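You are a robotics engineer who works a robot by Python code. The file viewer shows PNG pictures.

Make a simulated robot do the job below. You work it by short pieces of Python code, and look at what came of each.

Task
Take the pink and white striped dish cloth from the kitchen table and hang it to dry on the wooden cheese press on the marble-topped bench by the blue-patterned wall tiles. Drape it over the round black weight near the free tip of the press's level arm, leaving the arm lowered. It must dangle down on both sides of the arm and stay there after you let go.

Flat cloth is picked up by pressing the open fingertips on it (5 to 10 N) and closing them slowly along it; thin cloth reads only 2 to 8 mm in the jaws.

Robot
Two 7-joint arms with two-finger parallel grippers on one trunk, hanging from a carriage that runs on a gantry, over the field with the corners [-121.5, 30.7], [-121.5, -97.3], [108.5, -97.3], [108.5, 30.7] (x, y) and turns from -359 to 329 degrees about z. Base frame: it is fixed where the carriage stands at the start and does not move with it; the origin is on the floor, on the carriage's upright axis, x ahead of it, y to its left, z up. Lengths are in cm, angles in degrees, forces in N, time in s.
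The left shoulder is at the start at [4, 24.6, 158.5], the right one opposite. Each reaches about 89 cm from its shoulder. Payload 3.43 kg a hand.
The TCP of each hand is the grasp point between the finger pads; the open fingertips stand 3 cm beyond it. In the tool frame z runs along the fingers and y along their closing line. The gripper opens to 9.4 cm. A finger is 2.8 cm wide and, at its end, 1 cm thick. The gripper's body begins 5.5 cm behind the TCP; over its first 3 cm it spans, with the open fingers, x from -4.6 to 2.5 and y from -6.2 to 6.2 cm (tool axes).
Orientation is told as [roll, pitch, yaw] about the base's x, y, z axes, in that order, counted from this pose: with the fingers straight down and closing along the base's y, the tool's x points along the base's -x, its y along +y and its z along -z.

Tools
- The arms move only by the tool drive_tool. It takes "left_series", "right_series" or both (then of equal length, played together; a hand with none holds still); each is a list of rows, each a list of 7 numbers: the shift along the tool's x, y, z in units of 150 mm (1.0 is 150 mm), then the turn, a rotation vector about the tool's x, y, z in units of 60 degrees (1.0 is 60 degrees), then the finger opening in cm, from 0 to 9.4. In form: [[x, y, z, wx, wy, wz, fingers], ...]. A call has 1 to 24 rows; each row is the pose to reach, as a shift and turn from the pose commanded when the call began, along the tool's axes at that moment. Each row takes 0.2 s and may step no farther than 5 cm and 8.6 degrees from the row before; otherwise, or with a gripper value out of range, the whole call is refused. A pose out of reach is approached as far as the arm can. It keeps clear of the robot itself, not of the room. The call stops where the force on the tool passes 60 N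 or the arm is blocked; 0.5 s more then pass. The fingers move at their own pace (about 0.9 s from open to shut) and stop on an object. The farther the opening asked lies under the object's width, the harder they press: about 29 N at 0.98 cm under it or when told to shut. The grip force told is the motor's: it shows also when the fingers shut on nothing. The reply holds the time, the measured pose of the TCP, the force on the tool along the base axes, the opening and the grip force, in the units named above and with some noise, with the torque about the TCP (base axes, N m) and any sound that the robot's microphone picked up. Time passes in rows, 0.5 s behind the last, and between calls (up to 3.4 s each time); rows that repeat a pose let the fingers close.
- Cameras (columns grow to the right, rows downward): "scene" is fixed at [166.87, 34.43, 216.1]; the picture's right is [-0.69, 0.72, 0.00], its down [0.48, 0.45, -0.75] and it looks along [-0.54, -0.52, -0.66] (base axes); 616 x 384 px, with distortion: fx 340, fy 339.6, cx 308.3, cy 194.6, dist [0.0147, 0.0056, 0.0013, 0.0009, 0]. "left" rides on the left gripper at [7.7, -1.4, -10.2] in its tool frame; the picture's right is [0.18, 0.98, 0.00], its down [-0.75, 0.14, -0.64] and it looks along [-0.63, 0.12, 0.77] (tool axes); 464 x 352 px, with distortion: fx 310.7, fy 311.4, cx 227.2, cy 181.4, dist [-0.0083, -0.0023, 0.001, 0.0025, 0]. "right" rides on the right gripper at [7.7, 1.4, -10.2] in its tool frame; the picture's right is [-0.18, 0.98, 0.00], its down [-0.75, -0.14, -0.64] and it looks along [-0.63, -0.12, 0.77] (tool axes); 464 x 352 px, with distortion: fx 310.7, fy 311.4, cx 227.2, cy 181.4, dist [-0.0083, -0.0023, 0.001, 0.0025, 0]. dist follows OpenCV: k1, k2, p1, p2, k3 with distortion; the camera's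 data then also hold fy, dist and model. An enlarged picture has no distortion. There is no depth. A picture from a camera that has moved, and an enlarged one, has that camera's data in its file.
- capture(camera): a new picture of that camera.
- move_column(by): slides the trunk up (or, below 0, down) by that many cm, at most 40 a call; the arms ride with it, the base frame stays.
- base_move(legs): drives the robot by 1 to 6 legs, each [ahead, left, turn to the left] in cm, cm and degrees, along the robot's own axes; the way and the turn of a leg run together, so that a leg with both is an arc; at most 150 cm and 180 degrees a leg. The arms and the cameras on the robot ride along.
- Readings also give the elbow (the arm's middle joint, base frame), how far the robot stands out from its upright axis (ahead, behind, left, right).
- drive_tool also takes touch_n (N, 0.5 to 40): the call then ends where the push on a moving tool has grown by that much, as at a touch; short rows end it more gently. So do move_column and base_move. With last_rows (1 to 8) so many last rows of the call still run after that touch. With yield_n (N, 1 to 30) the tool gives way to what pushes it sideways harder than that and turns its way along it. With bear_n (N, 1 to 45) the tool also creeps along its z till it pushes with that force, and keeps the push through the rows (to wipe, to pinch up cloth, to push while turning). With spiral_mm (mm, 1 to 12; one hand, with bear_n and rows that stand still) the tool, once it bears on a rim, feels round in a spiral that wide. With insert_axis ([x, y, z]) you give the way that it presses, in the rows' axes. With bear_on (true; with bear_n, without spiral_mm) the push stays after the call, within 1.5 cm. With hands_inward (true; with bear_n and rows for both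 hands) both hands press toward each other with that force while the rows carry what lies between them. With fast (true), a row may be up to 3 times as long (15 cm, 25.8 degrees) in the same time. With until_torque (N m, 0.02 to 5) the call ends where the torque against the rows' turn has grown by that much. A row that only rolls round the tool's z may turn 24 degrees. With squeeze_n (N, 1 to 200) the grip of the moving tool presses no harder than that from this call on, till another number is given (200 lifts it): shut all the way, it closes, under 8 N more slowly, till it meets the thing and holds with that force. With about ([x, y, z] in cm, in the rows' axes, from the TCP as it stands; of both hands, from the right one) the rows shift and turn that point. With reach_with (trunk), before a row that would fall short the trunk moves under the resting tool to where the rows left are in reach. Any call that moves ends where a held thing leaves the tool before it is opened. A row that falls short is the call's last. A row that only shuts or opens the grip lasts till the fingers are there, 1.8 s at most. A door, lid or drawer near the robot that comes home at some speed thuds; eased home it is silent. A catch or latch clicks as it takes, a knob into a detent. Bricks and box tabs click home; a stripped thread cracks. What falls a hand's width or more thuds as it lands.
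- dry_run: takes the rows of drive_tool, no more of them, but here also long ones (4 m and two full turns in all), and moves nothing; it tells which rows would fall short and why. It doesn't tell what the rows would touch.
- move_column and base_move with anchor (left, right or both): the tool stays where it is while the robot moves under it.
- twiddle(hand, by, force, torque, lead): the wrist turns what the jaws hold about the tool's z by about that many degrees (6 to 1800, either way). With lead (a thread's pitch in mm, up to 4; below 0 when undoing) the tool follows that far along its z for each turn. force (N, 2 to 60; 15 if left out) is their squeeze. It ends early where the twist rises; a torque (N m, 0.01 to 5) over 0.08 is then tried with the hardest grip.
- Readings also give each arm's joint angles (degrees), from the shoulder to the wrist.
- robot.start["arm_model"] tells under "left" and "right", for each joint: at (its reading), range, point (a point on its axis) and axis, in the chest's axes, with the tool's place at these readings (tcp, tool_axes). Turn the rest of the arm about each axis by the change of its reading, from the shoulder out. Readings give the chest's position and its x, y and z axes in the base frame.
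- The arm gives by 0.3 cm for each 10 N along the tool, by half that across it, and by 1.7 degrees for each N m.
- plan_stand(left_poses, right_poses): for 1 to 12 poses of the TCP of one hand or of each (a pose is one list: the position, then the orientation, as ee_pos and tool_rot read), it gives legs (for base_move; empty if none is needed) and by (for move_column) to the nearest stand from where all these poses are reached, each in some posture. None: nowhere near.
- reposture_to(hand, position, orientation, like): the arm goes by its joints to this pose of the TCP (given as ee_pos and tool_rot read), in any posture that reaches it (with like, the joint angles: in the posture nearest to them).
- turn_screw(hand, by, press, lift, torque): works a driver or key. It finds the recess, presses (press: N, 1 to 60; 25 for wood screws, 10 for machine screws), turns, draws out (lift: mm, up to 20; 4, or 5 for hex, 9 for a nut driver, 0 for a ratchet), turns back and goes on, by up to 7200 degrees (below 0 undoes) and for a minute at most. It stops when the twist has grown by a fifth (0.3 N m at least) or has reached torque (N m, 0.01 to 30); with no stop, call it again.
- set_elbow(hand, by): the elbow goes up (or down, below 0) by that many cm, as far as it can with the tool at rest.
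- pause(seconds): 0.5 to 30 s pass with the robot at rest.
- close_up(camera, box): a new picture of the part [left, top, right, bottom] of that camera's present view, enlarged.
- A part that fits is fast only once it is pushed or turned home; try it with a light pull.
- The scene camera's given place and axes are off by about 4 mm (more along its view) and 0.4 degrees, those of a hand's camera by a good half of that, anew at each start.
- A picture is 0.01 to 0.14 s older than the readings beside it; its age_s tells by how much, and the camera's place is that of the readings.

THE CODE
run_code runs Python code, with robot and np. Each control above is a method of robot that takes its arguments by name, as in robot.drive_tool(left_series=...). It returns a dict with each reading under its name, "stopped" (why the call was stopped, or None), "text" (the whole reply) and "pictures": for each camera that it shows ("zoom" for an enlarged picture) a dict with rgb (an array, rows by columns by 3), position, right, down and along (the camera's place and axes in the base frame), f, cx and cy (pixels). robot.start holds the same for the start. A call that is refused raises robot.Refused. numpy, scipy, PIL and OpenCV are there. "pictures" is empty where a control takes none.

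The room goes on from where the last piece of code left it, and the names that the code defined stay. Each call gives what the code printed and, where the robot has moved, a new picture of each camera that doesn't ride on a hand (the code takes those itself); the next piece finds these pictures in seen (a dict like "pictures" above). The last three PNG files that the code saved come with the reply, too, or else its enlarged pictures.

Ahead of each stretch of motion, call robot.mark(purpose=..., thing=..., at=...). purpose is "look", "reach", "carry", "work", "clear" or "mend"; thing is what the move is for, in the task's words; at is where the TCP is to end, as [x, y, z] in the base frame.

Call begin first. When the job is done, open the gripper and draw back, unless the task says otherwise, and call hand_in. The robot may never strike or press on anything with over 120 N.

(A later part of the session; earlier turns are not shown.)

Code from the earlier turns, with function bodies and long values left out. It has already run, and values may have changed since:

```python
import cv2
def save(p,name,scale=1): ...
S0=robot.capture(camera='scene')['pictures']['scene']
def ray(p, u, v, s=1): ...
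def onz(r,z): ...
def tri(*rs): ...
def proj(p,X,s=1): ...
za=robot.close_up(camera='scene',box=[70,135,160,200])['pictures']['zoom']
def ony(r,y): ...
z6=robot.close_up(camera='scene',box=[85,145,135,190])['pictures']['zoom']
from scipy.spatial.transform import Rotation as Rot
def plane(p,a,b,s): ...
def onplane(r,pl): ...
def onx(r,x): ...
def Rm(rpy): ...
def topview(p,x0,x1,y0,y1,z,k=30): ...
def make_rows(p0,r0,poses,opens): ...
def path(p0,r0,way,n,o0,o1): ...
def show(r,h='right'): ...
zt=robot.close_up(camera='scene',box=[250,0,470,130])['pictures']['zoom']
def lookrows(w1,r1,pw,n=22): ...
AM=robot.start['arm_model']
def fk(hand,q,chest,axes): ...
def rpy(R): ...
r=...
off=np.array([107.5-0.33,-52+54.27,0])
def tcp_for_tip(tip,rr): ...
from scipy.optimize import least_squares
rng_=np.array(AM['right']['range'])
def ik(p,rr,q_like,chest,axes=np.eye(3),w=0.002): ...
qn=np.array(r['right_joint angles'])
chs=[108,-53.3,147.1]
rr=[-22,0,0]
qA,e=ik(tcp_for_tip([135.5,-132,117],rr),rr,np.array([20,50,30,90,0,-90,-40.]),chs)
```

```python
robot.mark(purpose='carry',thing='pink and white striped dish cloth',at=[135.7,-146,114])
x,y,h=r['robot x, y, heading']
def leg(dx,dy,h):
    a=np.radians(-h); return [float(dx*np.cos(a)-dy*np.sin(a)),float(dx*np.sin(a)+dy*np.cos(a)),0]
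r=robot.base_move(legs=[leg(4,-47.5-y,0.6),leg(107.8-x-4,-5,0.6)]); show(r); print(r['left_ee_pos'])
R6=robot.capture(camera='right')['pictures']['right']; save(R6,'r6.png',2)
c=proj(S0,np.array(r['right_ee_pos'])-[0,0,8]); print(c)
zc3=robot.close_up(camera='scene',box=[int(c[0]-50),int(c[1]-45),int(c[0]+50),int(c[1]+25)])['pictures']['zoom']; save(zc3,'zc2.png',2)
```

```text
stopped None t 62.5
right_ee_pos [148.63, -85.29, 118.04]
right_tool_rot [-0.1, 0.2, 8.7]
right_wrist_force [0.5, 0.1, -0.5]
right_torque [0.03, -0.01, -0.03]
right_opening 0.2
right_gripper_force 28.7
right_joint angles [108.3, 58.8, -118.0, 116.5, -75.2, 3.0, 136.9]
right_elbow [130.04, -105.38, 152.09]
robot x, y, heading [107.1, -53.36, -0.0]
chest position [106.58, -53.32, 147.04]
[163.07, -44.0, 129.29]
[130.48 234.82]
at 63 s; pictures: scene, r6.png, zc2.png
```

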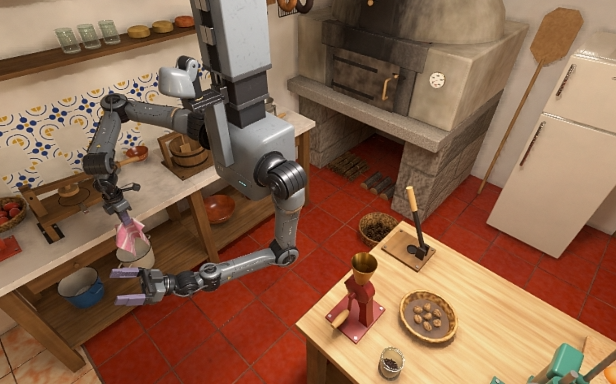

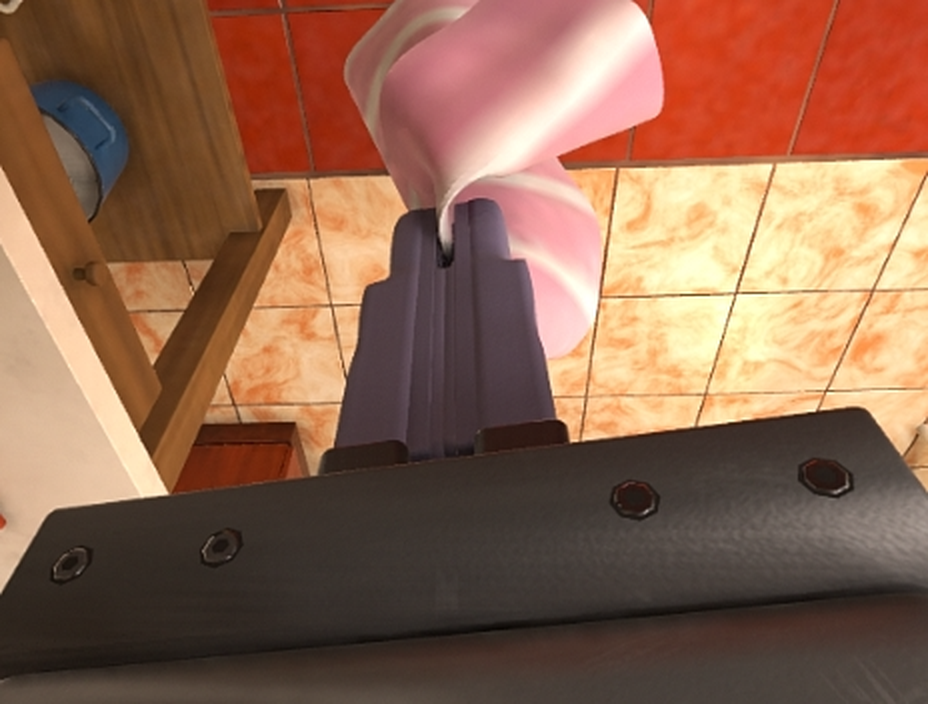

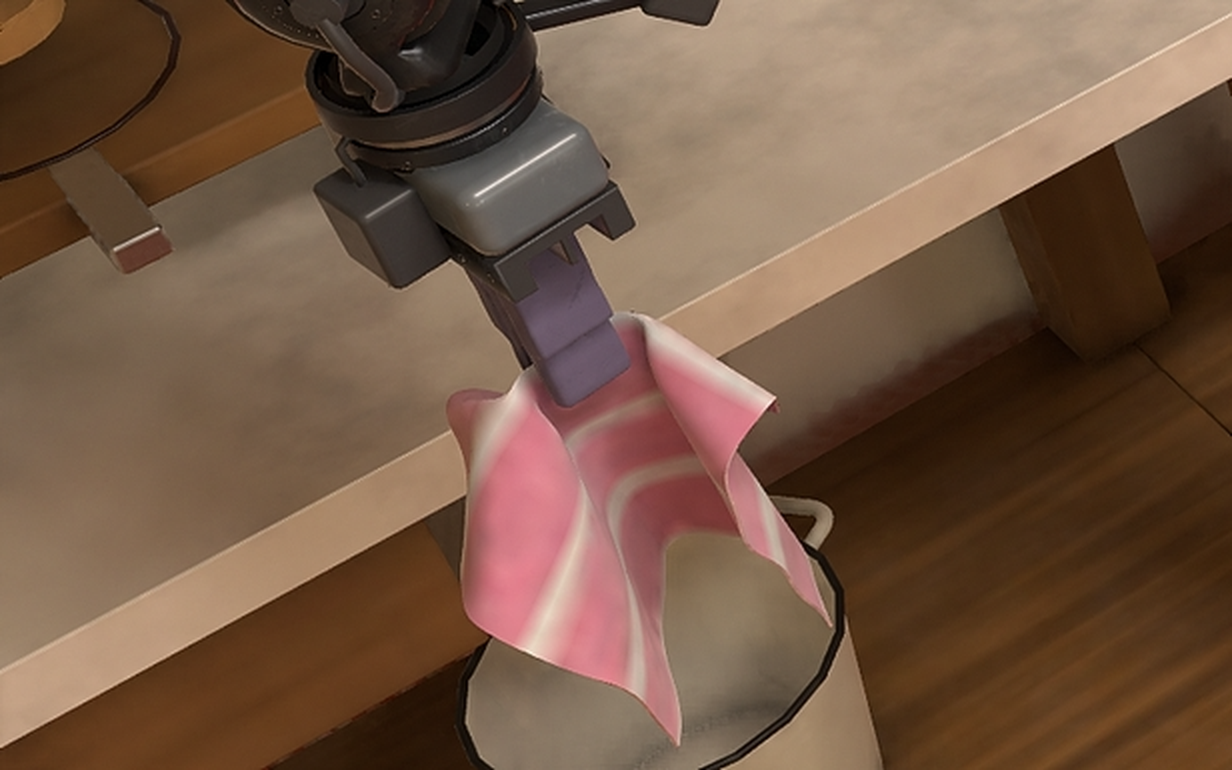

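```python
print('leg',onz(ray(R6,287,190,2),0),'bench edge',onz(ray(R6,0,170,2),86),onz(ray(R6,168,492,2),86))
def W(tip,rr): return list(tcp_for_tip(tip,rr))+list(rr)
for way in ([W([135.5,-130,116],[0,0,0])],
            [W([135.5,-130,116],[0,0,0]),W([135.5,-140,116],[-10,0,0]),W([135.5,-148,110.5],[-25,0,0])],
            [W([146,-110,116],[0,0,4]),W([135.5,-130,116],[-5,0,0]),W([135.5,-140,116],[-15,0,0]),W([135.5,-148,110.5],[-28,0,0])]):
    rows,Q=path(r['right_ee_pos'],r['right_tool_rot'],way,24,0,0)
    print(robot.dry_run(right_series=rows)['text'])
```

```text
leg [ 197.15 -124.22    0.  ] bench edge [ 157.08 -118.29   86.  ] [ 193.14 -117.99   86.  ]
right hand would fall short: row 12, 13, 14, 15, 16, 17, 18, 19, 20, 21, 22, 23, 24 (row 12: joint 3, 5 at its end (1 is at the shoulder); short by 2.0 cm and 0.0 degrees; another posture of the arm reaches the last pose; with reach_with the robot looks for a place from which the rows are in reach)
right hand would fall short: row 8, 9, 10, 11, 12, 13, 14, 15, 16, 17, 18, 19, 20, 21, 22, 23, 24 (row 8: joint 3, 5 at its end (1 is at the shoulder); short by 2.0 cm and 0.0 degrees; another posture of the arm reaches the last pose; with reach_with the robot looks for a place from which the rows are in reach)
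right hand would fall short: row 12, 13, 14, 15, 16, 17, 18 (row 12: joint 3, 5 at its end (1 is at the shoulder); short by 3.2 cm and 1.0 degrees; another posture of the arm reaches the last pose; with reach_with the robot looks for a place from which the rows are in reach)
at 66 s; pictures: scene
```

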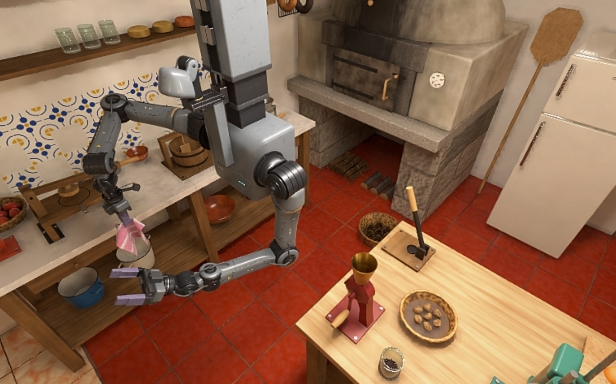

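```python
ch=r['chest position']
for way in ([W([148,-108,111],[-3,-6,4]),W([136.5,-128,115],[-10,0,0]),W([136.5,-137,116],[-15,0,0]),W([136.5,-145,110.5],[-20,0,0])],
            [W([152,-110,115],[-6,-14,4]),W([136.5,-128,115],[-12,0,0]),W([136.5,-137,116],[-15,0,0]),W([136.5,-145,110.5],[-20,0,0])]):
    rows,Q=path(r['right_ee_pos'],r['right_tool_rot'],way,24,0,0)
    print(robot.dry_run(right_series=rows)['text'])
rr=[-10,0,0]
for like in ([60,85,-70,60,-65,-5,55],[30,85,-45,60,-65,-5,55]):
    qA,e=ik(tcp_for_tip([136.5,-129,116],rr),rr,np.array(like,float),ch); print(qA,e)
    for a in np.linspace(0,1,6):
        p,R,pts=fk('right',qn+(qA-qn)*a,ch,np.eye(3)); print(round(a,1),p,rpy(R),pts[3])
    q=qA
    for tip,rr2 in (([136.5,-133,116],[-10,0,0]),([136.5,-137,116],[-12,0,0]),([136.5,-141,115],[-15,0,0]),([136.5,-145,110.5],[-20,0,0])):
        q,e=ik(tcp_for_tip(tip,rr2),rr2,q,ch); print('   ',tip,q.round(0),round(e,2))
```

```text
every row is in reach
every row is in reach
[ 61.4   95.46 -68.47  75.24 -80.59  -5.14  70.49] 0.0004633183359059511
0.0 [148.49 -85.18 117.92] [-0.19  0.17  8.88] [ 129.95 -105.49  151.91]
0.2 [150.78 -90.4  116.69] [ 2.63 -2.06  7.96] [ 126.96 -107.72  148.64]
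0.4 [151.04 -98.3  115.5 ] [ 2.73 -3.42  5.94] [ 123.19 -109.54  146.5 ]
0.6 [ 148.7  -108.04  114.91] [ 0.38 -3.59  3.62] [ 118.98 -110.88  145.69]
0.8 [ 143.67 -118.5   115.78] [-4.04 -2.45  1.55] [ 114.73 -111.7   146.27]
1.0 [ 136.5  -128.48  118.95] [-10.   0.   0.] [ 110.85 -111.94  148.21]
    [136.5, -133, 116] [ 62.  91. -67.  62. -81.  -6.  60.] 0.0
    [136.5, -137, 116] [ 65.  86. -66.  48. -81. -10.  50.] 0.0
    [136.5, -141, 115] [ 70.  80. -69.  31. -76. -13.  39.] 0.0
    [136.5, -145, 110.5] [  76.   68. -112.   14.  -59.   18.   48.] 0.01
[ 33.02  97.73 -45.99  76.71 -76.1   -0.35  72.87] 0.0006350672012440041
0.0 [148.49 -85.18 117.92] [-0.19  0.17  8.88] [ 129.95 -105.49  151.91]
0.2 [149.87 -88.92 115.28] [ 6.01 -0.92  7.47] [ 126.85 -107.82  147.24]
0.4 [149.44 -96.48 112.94] [ 7.92 -1.84  4.21] [ 122.48 -109.72  144.61]
0.6 [ 146.58 -106.73  111.9 ] [ 5.43 -2.2   0.92] [ 117.75 -111.09  144.34]
0.8 [ 141.73 -118.01  113.59] [-0.91 -1.75 -0.81] [ 113.67 -111.82  146.35]
1.0 [ 136.5  -128.48  118.95] [-10.   0.   0.] [ 111.14 -111.81  150.18]
    [136.5, -133, 116] [ 35.  92. -42.  62. -80.  -5.  61.] 0.0
    [136.5, -137, 116] [ 44.  85. -40.  46. -83. -14.  48.] 0.0
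    [136.5, -141, 115] [ 56.  79. -43.  29. -78. -23.  33.] 0.0
    [136.5, -145, 110.5] [ 58.  70. -29.   8. -59. -35.   7.] 0.01
at 66 s; pictures: scene
```

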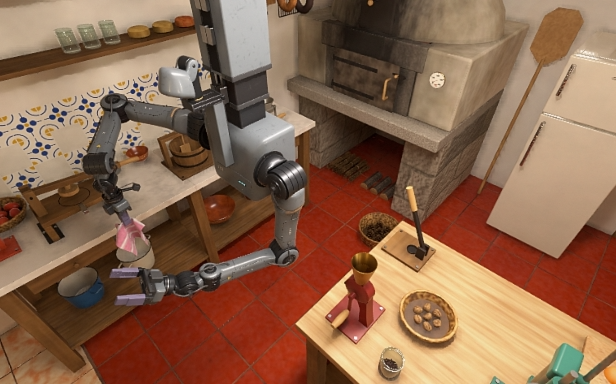

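```python
way=[W([148,-108,111.5],[-3,-6,4]),W([136.5,-128.5,116],[-10,0,0])]
rows,Q=path(r['right_ee_pos'],r['right_tool_rot'],way,16,0,0)
t=robot.dry_run(right_series=rows)['text']; print(t)
if t.startswith('every'):
    r=robot.drive_tool(right_series=rows); show(r)
    R7=robot.capture(camera='right')['pictures']['right']; save(R7,'r7.png',2)
    z8=robot.close_up(camera='scene',box=[65,130,165,205])['pictures']['zoom']; save(z8,'z8.png',2)
```

```text
every row is in reach
stopped None t 69.4
right_ee_pos [136.26, -128.05, 119.04]
right_tool_rot [-10.3, -0.1, -0.1]
right_wrist_force [-0.1, -0.2, 0.1]
right_torque [0.04, 0.03, 0.0]
right_opening 0.2
right_gripper_force 29.4
right_joint angles [94.0, 95.8, -96.7, 76.0, -83.6, -9.3, 70.0]
right_elbow [110.11, -112.13, 146.8]
robot x, y, heading [107.13, -53.36, -0.0]
chest position [106.7, -53.34, 147.25]
at 70 s; pictures: scene, r7.png, z8.png
```

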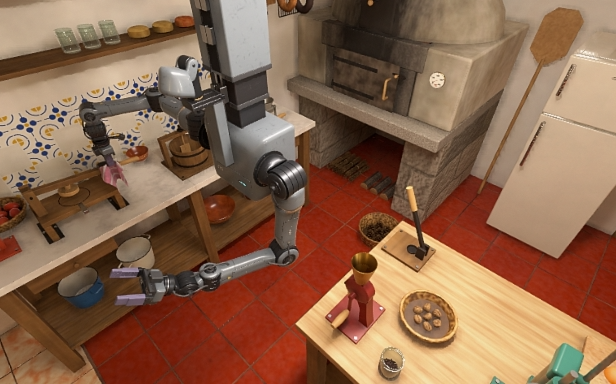

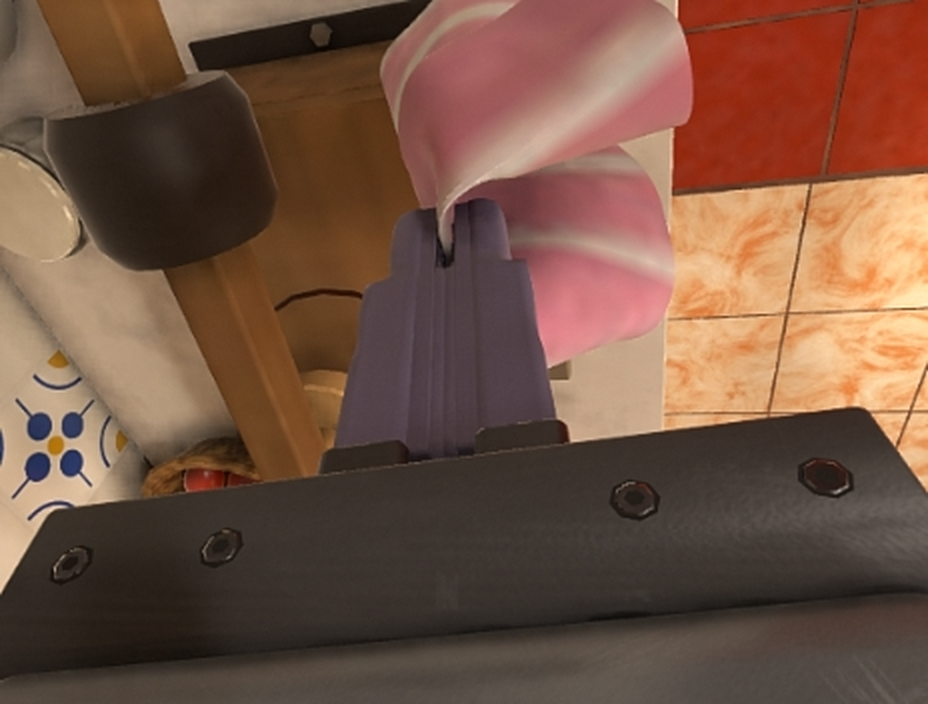

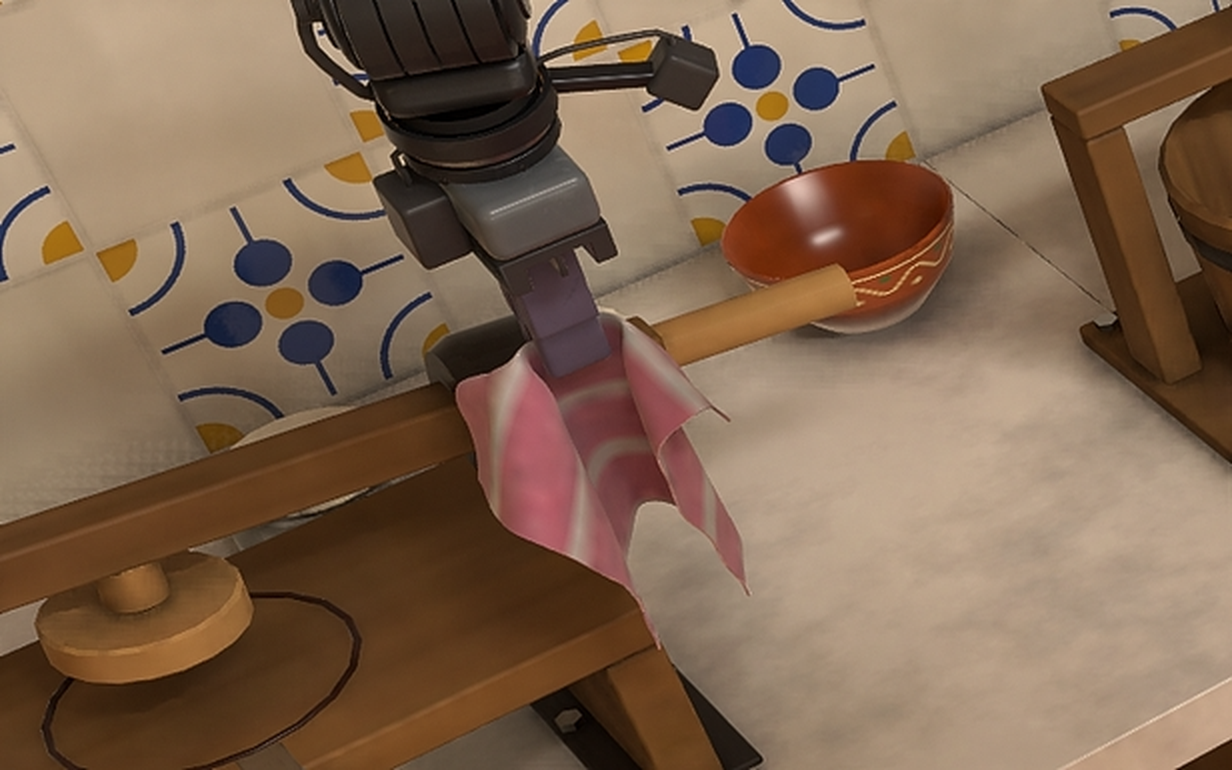

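```python
Rn=Rm(r['right_tool_rot']); pn=np.array(r['right_ee_pos'])
ft=pn+Rn@[0,1.05,2.9]
print('tip proj',proj(z8,ft,2))
o,d=ray(z8,582,367,2); dt=(ft-o)/np.linalg.norm(ft-o)
Rc=Rot.from_rotvec(np.cross(d,dt)).as_matrix(); print('corr deg',np.degrees(np.cross(d,dt)))
def fix(p):
    q=dict(p)
    for k in ('right','down','along'): q[k]=Rc@np.array(p[k])
    return q
Wc,e=tri(ray(fix(za),505,396,2),ray(R7,161,172,2)); print(Wc,e)
def seg(p,box,th):
    im=np.asarray(p['rgb']).astype(int); m=((im[...,0]-im[...,2])<th)&(im.max(-1)<105)
    mm=np.zeros_like(m); mm[box[1]:box[3],box[0]:box[2]]=m[box[1]:box[3],box[0]:box[2]]
    return mm
def cyl(c,Rr,L,tilt=-4.5):
    ax=np.array([np.cos(np.radians(tilt)),0,-np.sin(np.radians(tilt))]); e1=np.array([0,1.,0]); e2=np.cross(ax,e1)
    return [c+ax*s+rr*(np.cos(a)*e1+np.sin(a)*e2) for s,rr in ((-L/2,Rr-0.6),(-L/2+1.1,Rr),(L/2-1.1,Rr),(L/2,Rr-0.6)) for a in np.linspace(0,2*np.pi,48,endpoint=False)]
outl={'h':(R7,[(43,121),(43,150),(72,205),(102,254),(135,270),(200,260),(250,240),(272,218),(277,190),(262,140),(246,95),(222,71)]),
      's':(fix(z6),[(386,345),(420,304),(485,282),(555,261),(600,264),(650,330),(690,415),(699,462),(668,498),(600,520),(535,544),(492,540),(392,380)])}
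def res(v):
    out=[]
    for p,pts in outl.values():
        P=np.array([proj(p,X,2) for X in cyl(v[:3],v[3],v[4])],np.float32); H=cv2.convexHull(P)
        sc=np.linalg.norm(v[:3]-p['position'])/p['f']/2
        out+=[cv2.pointPolygonTest(H,(float(a),float(b)),True)*sc for a,b in pts]
    return np.array(out)
s=least_squares(res,np.r_[Wc,3.8,7],diff_step=1e-3); print(s.x,np.abs(s.fun).max())
Wc=s.x[:3]; WR=s.x[3]
print('board', tri(ray(fix(za),505,493,2),ray(R7,255,105,2)), onz(ray(R7,255,108,2),98),onz(ray(R7,385,90,2),98))
print('board front corner',ony(ray(fix(za),648,640,2),Wc[1]+10))
print('cloth low corners',[ony(ray(fix(z8),*uv,2),-125) for uv in [(660,648),(748,595)]], ony(ray(fix(z8),650,503,2),-131))
```

```text
tip proj [581.08 394.36]
corr deg [ 0.33 -0.15  0.14]
[ 136.68 -143.17  106.48] [0.18836342886987195, 0.1883634288698516]
[ 136.63 -142.85  106.5     3.99    6.07] 0.14115018882069635
board (array([ 137.34, -141.71,  101.68]), [1.4012226165720179, 1.4012226165720179]) [ 137.22 -142.96   98.  ] [ 137.31 -135.69   98.  ]
board front corner [ 137.44 -132.85   98.58]
cloth low corners [array([ 138.98, -125.  ,  101.43]), array([ 134.3 , -125.  ,  102.03])] [ 135.45 -131.    105.26]
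at 70 s; pictures: none, as the robot has not moved
```

```python
X=136.5
way=[W([X,-138.5,116.6],[-16,0,0]),W([X,-143,115.3],[-22,0,0]),W([X,-145.5,112.8],[-26,0,0])]
rows,Q=path(r['right_ee_pos'],r['right_tool_rot'],way,16,0,0)
ext=make_rows(r['right_ee_pos'],r['right_tool_rot'],[(w[:3],w[3:]) for w in (W([X,-147,111],[-28,0,0]),W([X,-149,110],[-33,0,0]))],[0,0])
print(robot.dry_run(right_series=rows+ext)['text'])
t=robot.dry_run(right_series=rows)['text']; print(t)
if t.startswith('every'):
    robot.mark(purpose='carry',thing='pink and white striped dish cloth',at=[X,-145.2,113.7])
    r=robot.drive_tool(right_series=rows); show(r)
    R8=robot.capture(camera='right')['pictures']['right']; save(R8,'r8.png',2)
    z9=robot.close_up(camera='scene',box=[65,135,145,195])['pictures']['zoom']; save(z9,'z9.png',2)
```

```text
every row is in reach
every row is in reach
stopped None t 76.9
right_ee_pos [136.74, -144.14, 115.32]
right_tool_rot [-25.6, 0.0, 0.1]
right_wrist_force [-0.9, 1.0, -0.5]
right_torque [-0.01, 0.02, -0.06]
right_opening 0.2
right_gripper_force 28.8
right_joint angles [79.5, 80.5, -99.1, 36.3, -59.7, -4.6, 48.9]
right_elbow [118.96, -110.91, 144.93]
robot x, y, heading [107.13, -53.36, -0.0]
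chest position [106.71, -53.35, 147.25]
at 77 s; pictures: scene, r8.png, z9.png
```

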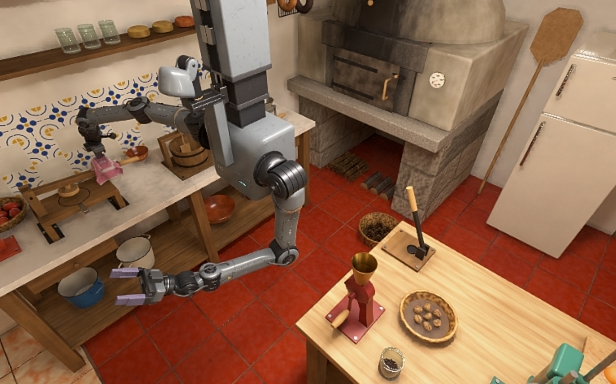

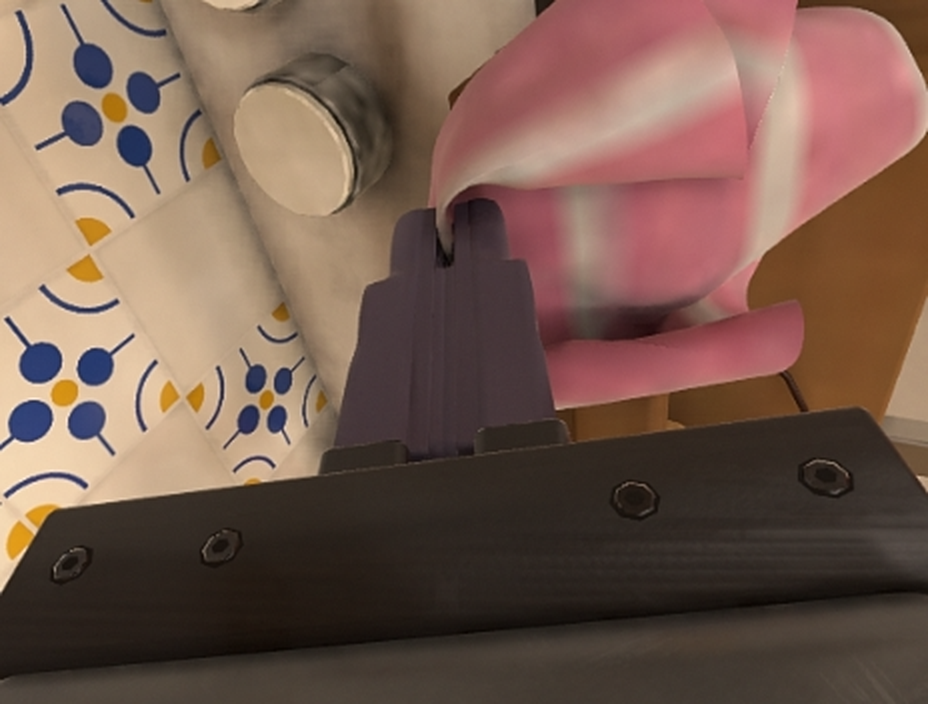

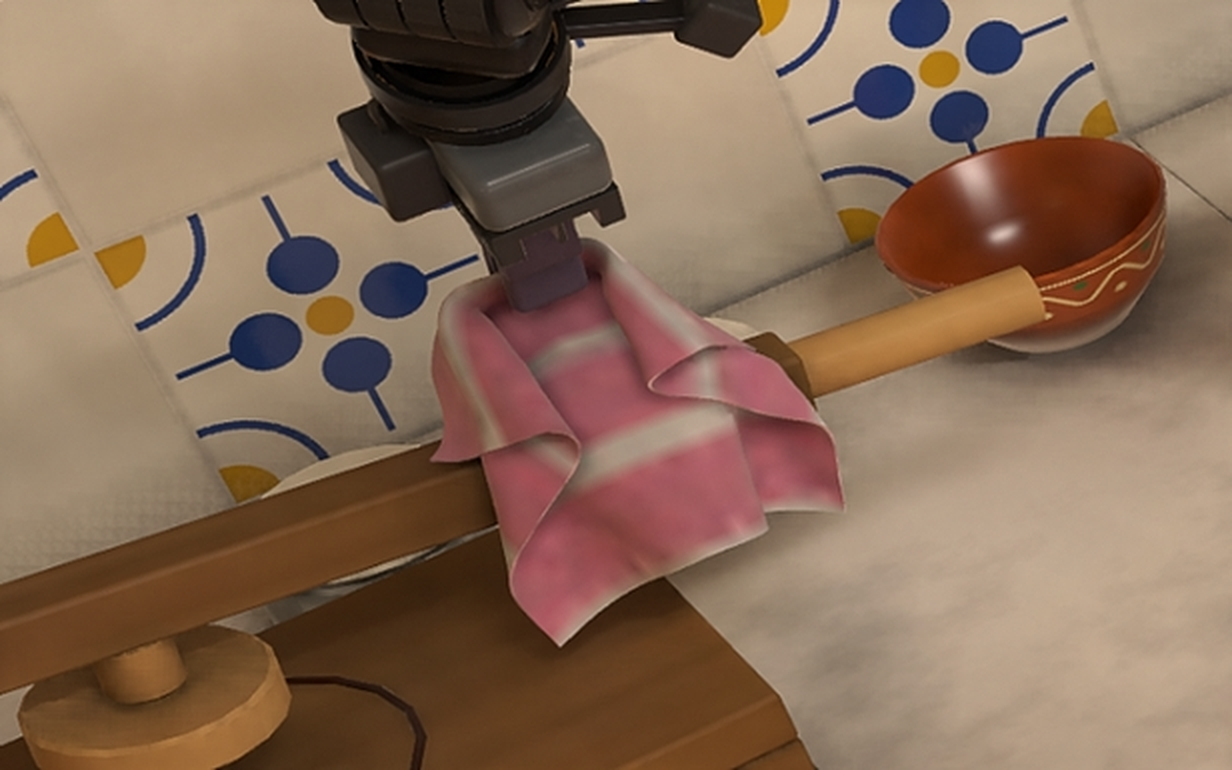

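```python
F=fix(z9)
for n,a,b in [('lobe-x',(648,386),(745,178)),('lobe+x',(578,447),(800,302)),('stripe2',(575,346),(590,255)),('stripe3',(655,436),(780,175)),('near edge',(690,562),(922,90))]:
    Xp,e=tri(ray(F,*a,2),ray(R8,*b,2)); print(n,Xp,Xp-Wc,np.round(e,2))
def hitcyl(rr,R=4.15):
    o,d=rr; o2=(o-Wc)[1:]; d2=d[1:]; a=d2@d2;b=2*o2@d2;c=o2@o2-R*R; D=b*b-4*a*c
    if D<0: return None
    P=o+d*(-b-np.sqrt(D))/2/a; return P, np.degrees(np.arctan2(P[1]-Wc[1],P[2]-Wc[2]))
print(hitcyl(ray(F,655,436,2)),hitcyl(ray(R8,780,175,2)))
print('near edge',ony(ray(F,690,562,2),Wc[1]+4.3),'corners',ony(ray(F,560,645,2),Wc[1]+4.3),ony(ray(F,845,511,2),Wc[1]+4.3))
print('top corners',[onz(ray(F,*uv,2),z) for uv in [(432,460),(760,347)] for z in (108.6,110.5)])
save(robot.close_up(camera='scene',box=[85,148,133,190])['pictures']['zoom'],'z9b.png',2)
save(robot.capture(camera='right')['pictures']['right'],'r8b.png',2)
```

```text
lobe-x [ 135.65 -139.34  109.99] [-0.98  3.51  3.49] [0.04 0.04]
lobe+x [ 139.14 -137.81  109.58] [2.51 5.04 3.09] [0.1 0.1]
stripe2 [ 137.01 -142.43  111.19] [0.38 0.42 4.69] [0.11 0.11]
stripe3 [ 136.37 -138.67  108.2 ] [-0.25  4.18  1.71] [0. 0.]
near edge [ 136.92 -135.93  103.54] [ 0.3   6.92 -2.96] [0.83 0.83]
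(array([ 136.32, -138.98,  108.01]), np.float64(68.64253934950547)) (array([ 137.14, -138.7 ,  106.58]), np.float64(88.8737719071163))
near edge [ 137.27 -138.55  102.22] corners [ 142.96 -138.55  101.17] [ 131.06 -138.55  101.39]
top corners [array([ 143.37, -142.87,  108.6 ]), array([ 143.78, -139.74,  110.5 ]), array([ 130.91, -141.05,  108.6 ]), array([ 131.55, -137.95,  110.5 ])]
at 78 s; pictures: z9b.png, r8b.png
```

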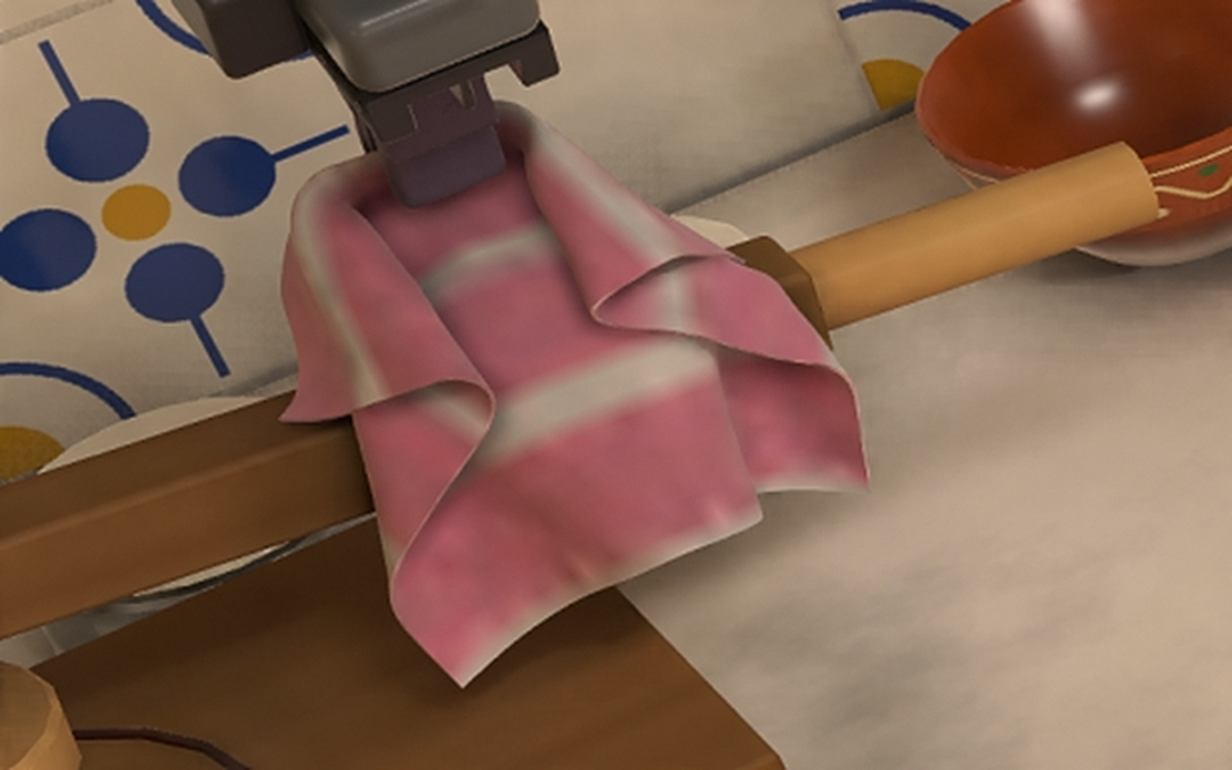

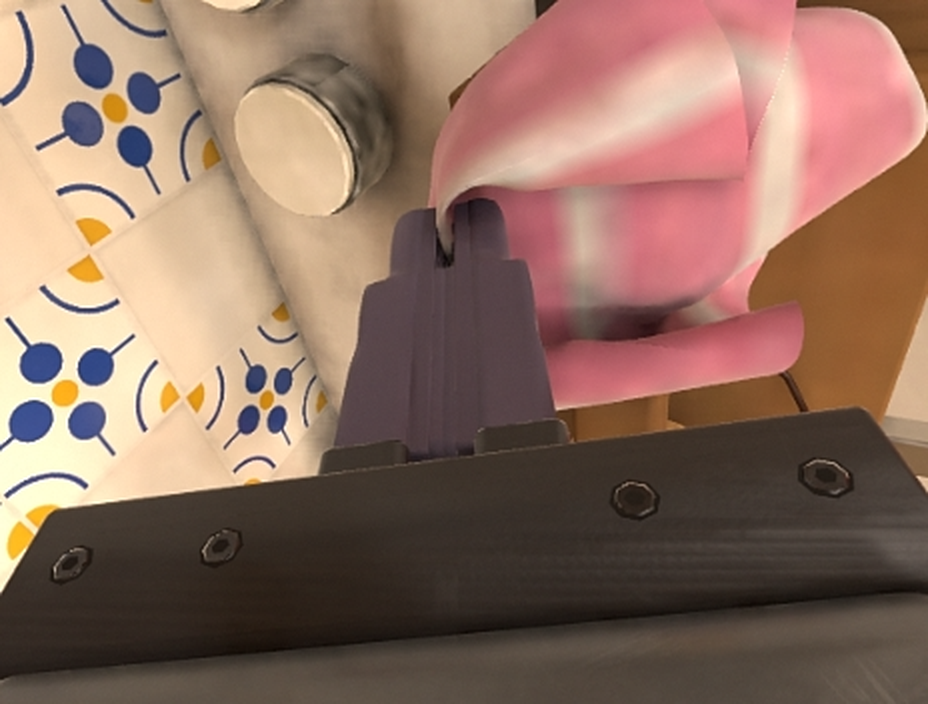

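```python
way=[W([X,-147.0,111.7],[-28,0,0]),W([X,-147.8,110.5],[-30,0,0])]
rows,Q=path(r['right_ee_pos'],r['right_tool_rot'],way,6,0,0)
t=robot.dry_run(right_series=rows)['text']; print(t)
if t.startswith('every'):
    robot.mark(purpose='carry',thing='pink and white striped dish cloth',at=[float(v) for v in Q[-1,:3]])
    r=robot.drive_tool(right_series=rows); show(r)
    R9=robot.capture(camera='right')['pictures']['right']; save(R9,'r9.png',2)
    z10=robot.close_up(camera='scene',box=[78,146,138,190])['pictures']['zoom']; save(z10,'z10.png',2)
```

```text
every row is in reach
stopped None t 79.2
right_ee_pos [136.45, -146.23, 113.11]
right_tool_rot [-30.4, -0.1, 0.2]
right_wrist_force [-0.1, 0.2, 0.4]
right_torque [0.03, -0.02, -0.01]
right_opening 0.21
right_gripper_force 29.0
right_joint angles [72.8, 77.4, -100.3, 31.6, -51.8, -2.5, 50.9]
right_elbow [120.39, -110.23, 143.6]
robot x, y, heading [107.13, -53.36, -0.0]
chest position [106.69, -53.35, 147.25]
at 80 s; pictures: scene, r9.png, z10.png
```

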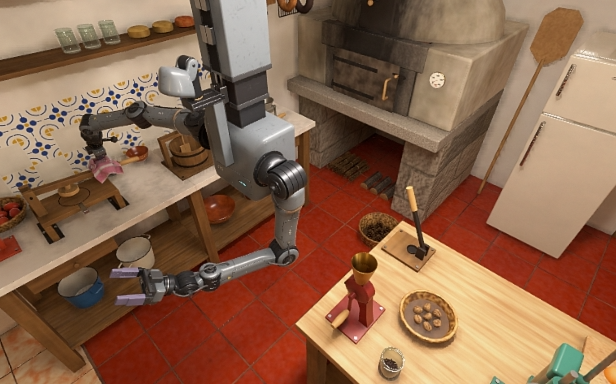

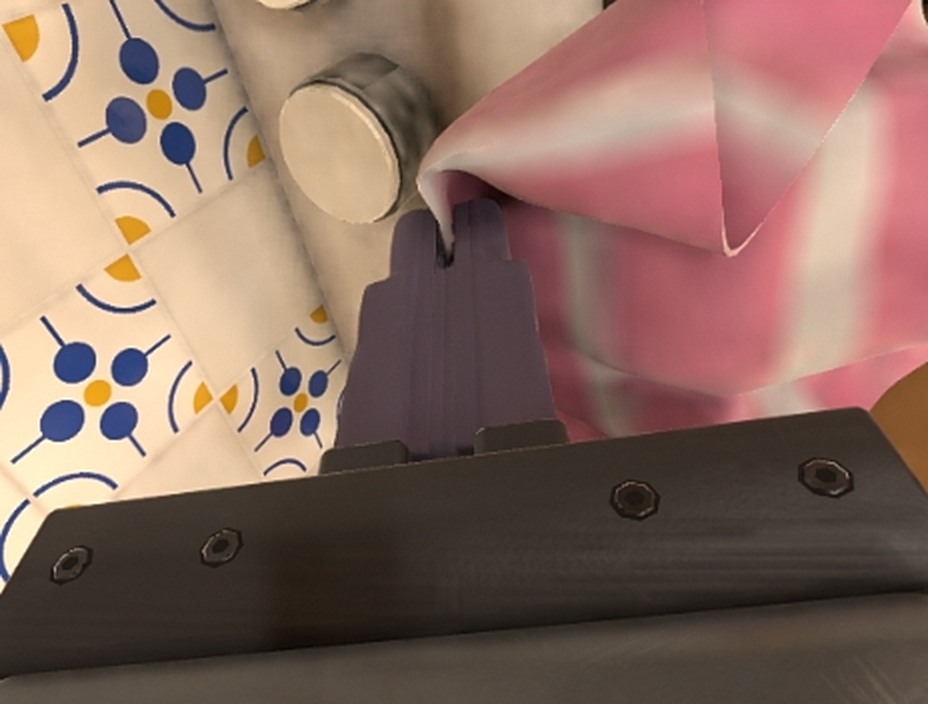

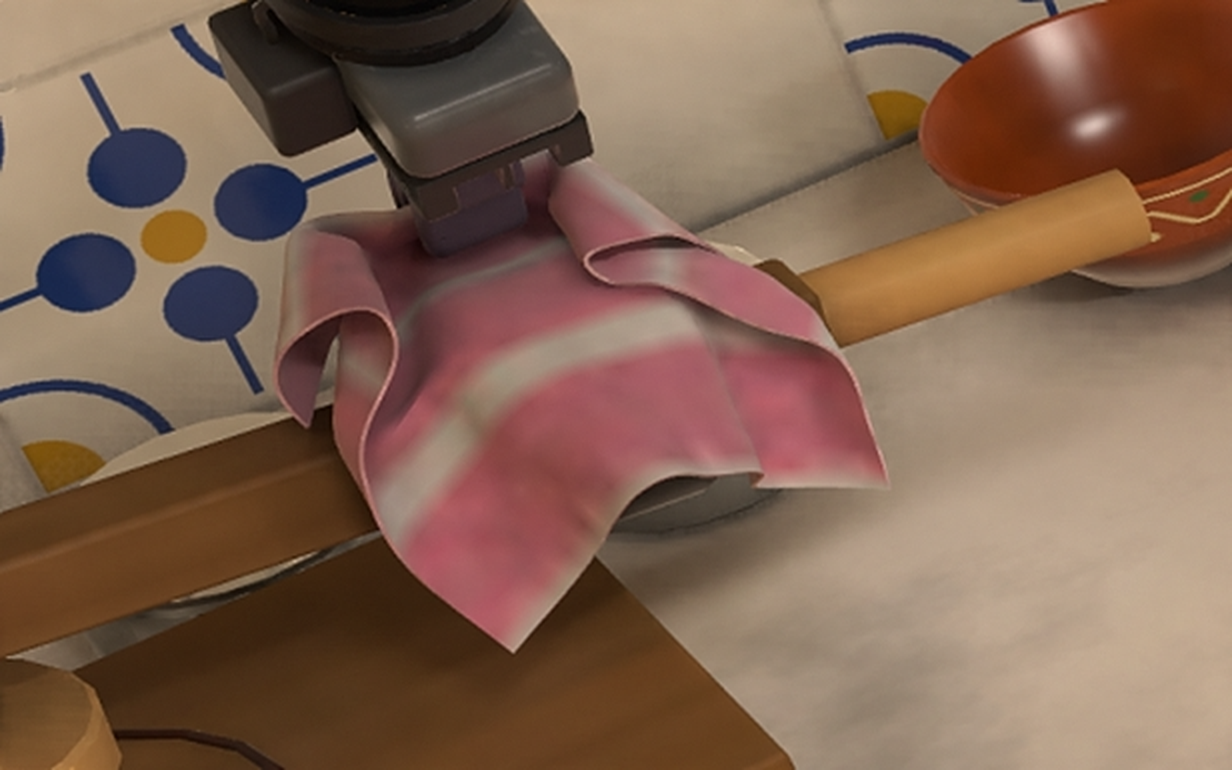

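```python
rows=[[0,-1.5*a/15,0,0,0,0,4.0*a] for a in (0.2,0.45,0.75,1.0)]
t=robot.dry_run(right_series=rows)['text']; print(t)
if t.startswith('every'):
    robot.mark(purpose='clear',thing='pink and white striped dish cloth',at=[136.5,-147.5,113.9])
    r=robot.drive_tool(right_series=rows); show(r)
    R10=robot.capture(camera='right')['pictures']['right']; save(R10,'r10.png',2)
    z11=robot.close_up(camera='scene',box=[78,146,138,190])['pictures']['zoom']; save(z11,'z11.png',2)
```

```text
every row is in reach
stopped None t 81.1
right_ee_pos [136.44, -147.66, 113.83]
right_tool_rot [-30.2, -0.1, 0.1]
right_wrist_force [-0.3, -0.1, -0.6]
right_torque [0.03, 0.0, 0.0]
right_opening 4.01
right_gripper_force 0.1
right_joint angles [72.0, 70.3, -102.8, 16.4, -51.7, 5.5, 46.6]
right_elbow [124.23, -108.8, 142.3]
robot x, y, heading [107.13, -53.36, -0.0]
chest position [106.69, -53.35, 147.25]
at 81 s; pictures: scene, r10.png, z11.png
```

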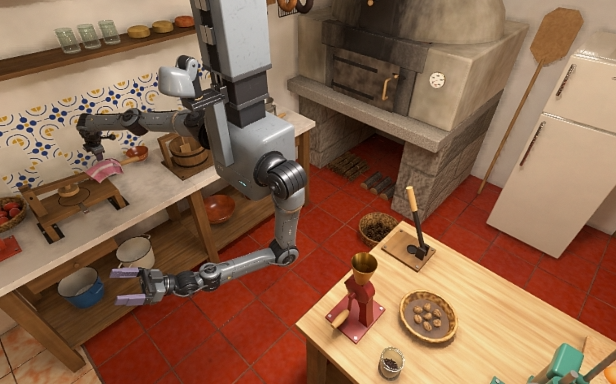

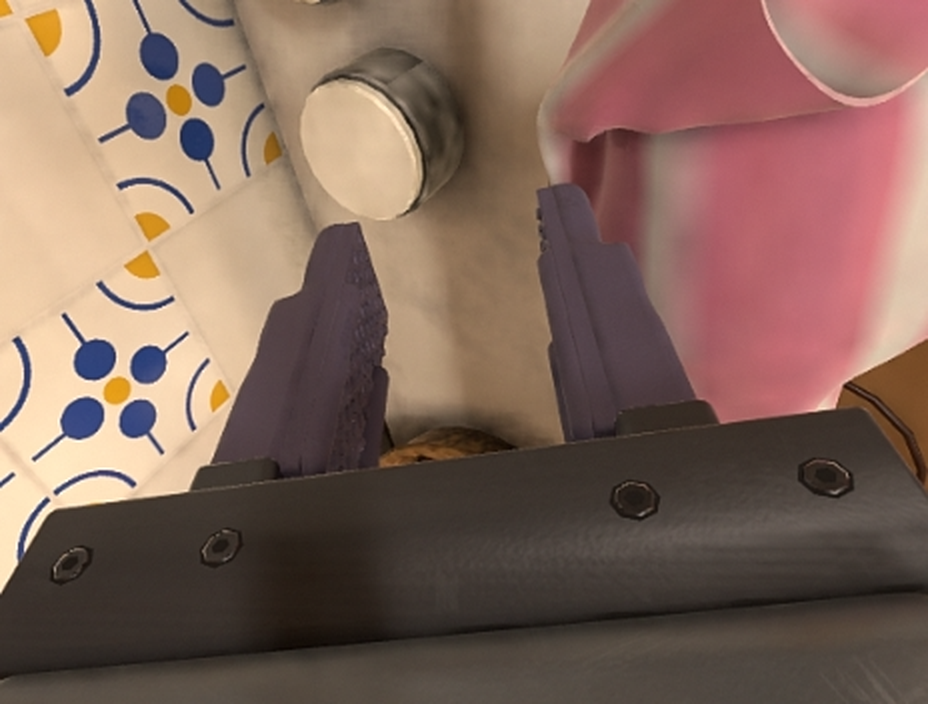

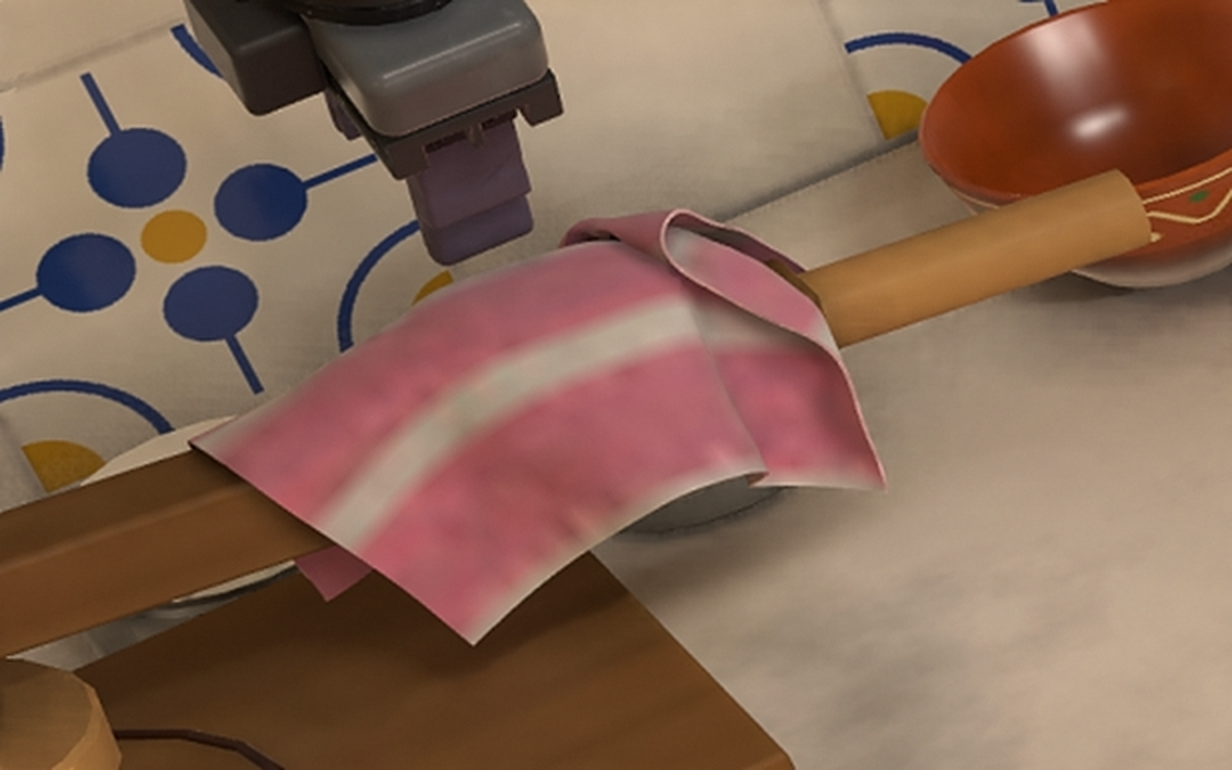

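```python
R10=robot.capture(camera='right')['pictures']['right']; save(R10,'r10.png',2)
z11=robot.close_up(camera='scene',box=[78,146,138,190])['pictures']['zoom']; save(z11,'z11.png',2)
F=fix(z11)
print('far corner',[ony(ray(F,328,601,2),y) for y in (-143,-144.5,-146)])
print('near +x corner',[ony(ray(F,473,645,2),y) for y in (-140,-138,-136)])
print('near -x corner',[ony(ray(F,886,490,2),y) for y in (-140,-138,-136)])
print('near mid',[ony(ray(F,690,490,2),y) for y in (-138.5,-137.5)])
print('crease',ony(ray(F,192,443,2),-144.2))
print('stripe3',hitcyl(ray(F,590,342,2)),'stripe2',hitcyl(ray(R10,672,200,2)))
print('lobe',tri(ray(F,665,235,2),ray(R10,855,103,2)))
```

```text
far corner [array([ 145.07, -143.  ,  103.22]), array([ 144.89, -144.5 ,  102.27]), array([ 144.7 , -146.  ,  101.31])]
near +x corner [array([ 142.59, -140.  ,  101.76]), array([ 142.87, -138.  ,  103.07]), array([ 143.15, -136.  ,  104.39])]
near -x corner [array([ 130.36, -140.  ,  100.78]), array([ 130.78, -138.  ,  102.1 ]), array([ 131.2 , -136.  ,  103.42])]
near mid [array([ 135.67, -138.5 ,  104.58]), array([ 135.85, -137.5 ,  105.23])]
crease [ 146.09 -144.2   109.09]
stripe3 (array([ 136.1 , -140.05,  109.56]), np.float64(42.386723771262844)) stripe2 (array([ 135.01, -144.39,  110.35]), np.float64(-21.734575188176546))
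lobe (array([ 132.77, -141.53,  111.01]), [0.055435419544390886, 0.055435419544380485])
at 81 s; pictures: r10.png, z11.png
```

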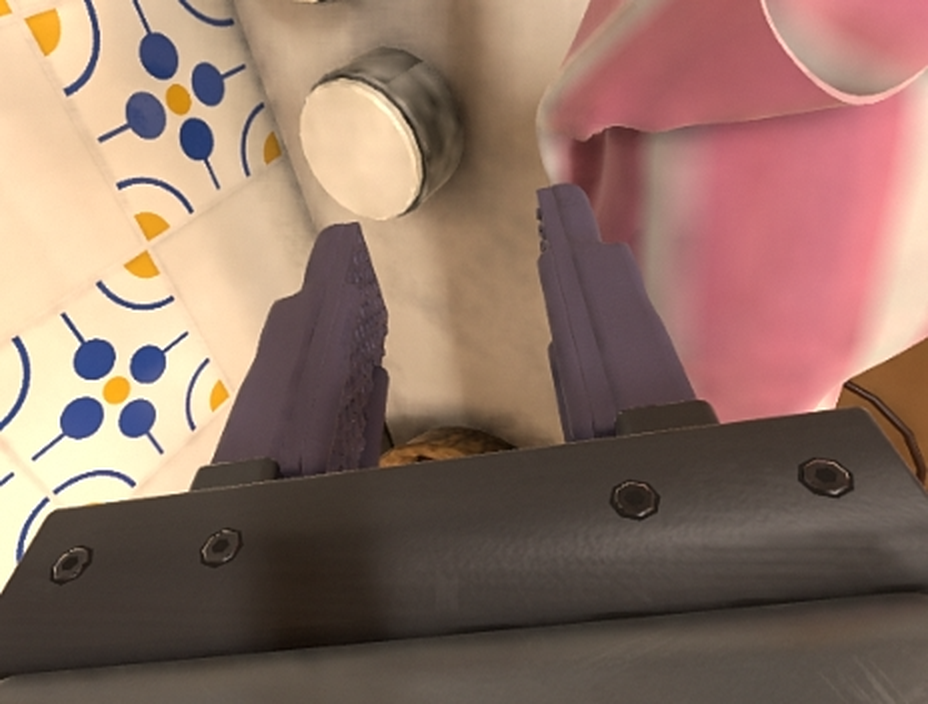

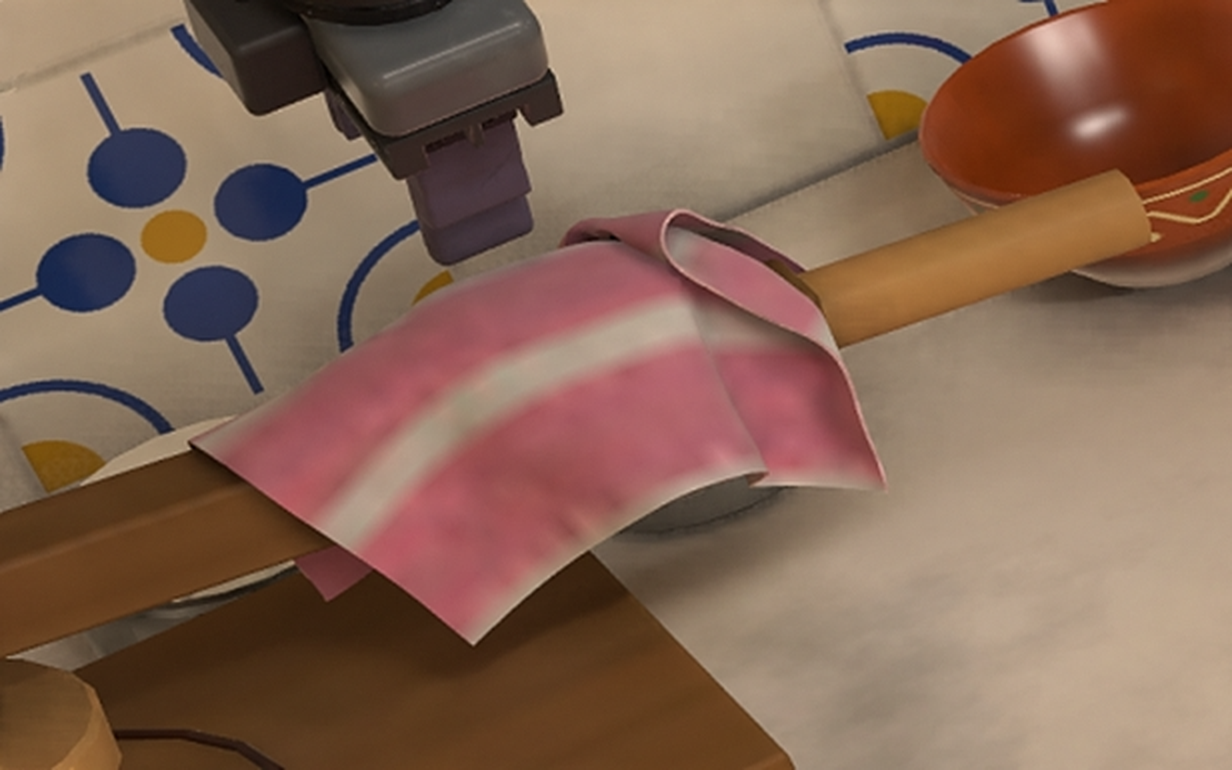

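```python
ok=None
for way in ([W([135.5,-145.5,117.5],[-30,0,0]),W([132,-135,123],[-30,0,0])],[W([135.5,-145.5,117.5],[-30,0,0]),W([132,-135,121],[-33,0,0])]):
    rows,Q=path(r['right_ee_pos'],r['right_tool_rot'],way,10,4,4)
    for i,o in zip(range(4,10),np.linspace(4.9,9.4,6)): rows[i][6]=float(o)
    t=robot.dry_run(right_series=rows)['text']; print(t)
    if t.startswith('every'): ok=rows; break
if ok:
    robot.mark(purpose='clear',thing='pink and white striped dish cloth',at=[float(v) for v in Q[-1,:3]])
    r=robot.drive_tool(right_series=ok); show(r); print(r['text'][-200:])
    R11=robot.capture(camera='right')['pictures']['right']; save(R11,'r11.png',2)
    z12=robot.close_up(camera='scene',box=[78,146,138,190])['pictures']['zoom']; save(z12,'z12.png',2)
```

```text
every row is in reach
stopped None t 83.7
right_ee_pos [131.93, -133.41, 125.68]
right_tool_rot [-30.0, 0.1, 0.1]
right_wrist_force [-0.1, -0.2, 0.4]
right_torque [0.03, 0.0, 0.03]
right_opening 9.39
right_gripper_force 0.1
right_joint angles [69.1, 105.9, -71.7, 87.8, -79.1, -23.0, 71.3]
right_elbow [105.31, -111.62, 150.36]
robot x, y, heading [107.13, -53.36, -0.0]
chest position [106.68, -53.34, 147.11]
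, y, heading: [107.13, -53.36, -0.0]
stands out: [61.0, 9.4, 30.6, 86.5]
chest position: [106.68, -53.34, 147.11]
chest axes: [[1.0, -0.0019, 0.0], [0.0019, 1.0, 0.0], [0.0, 0.0, 1.0]]
stops so far: 3
at 84 s; pictures: scene, r11.png, z12.png
```

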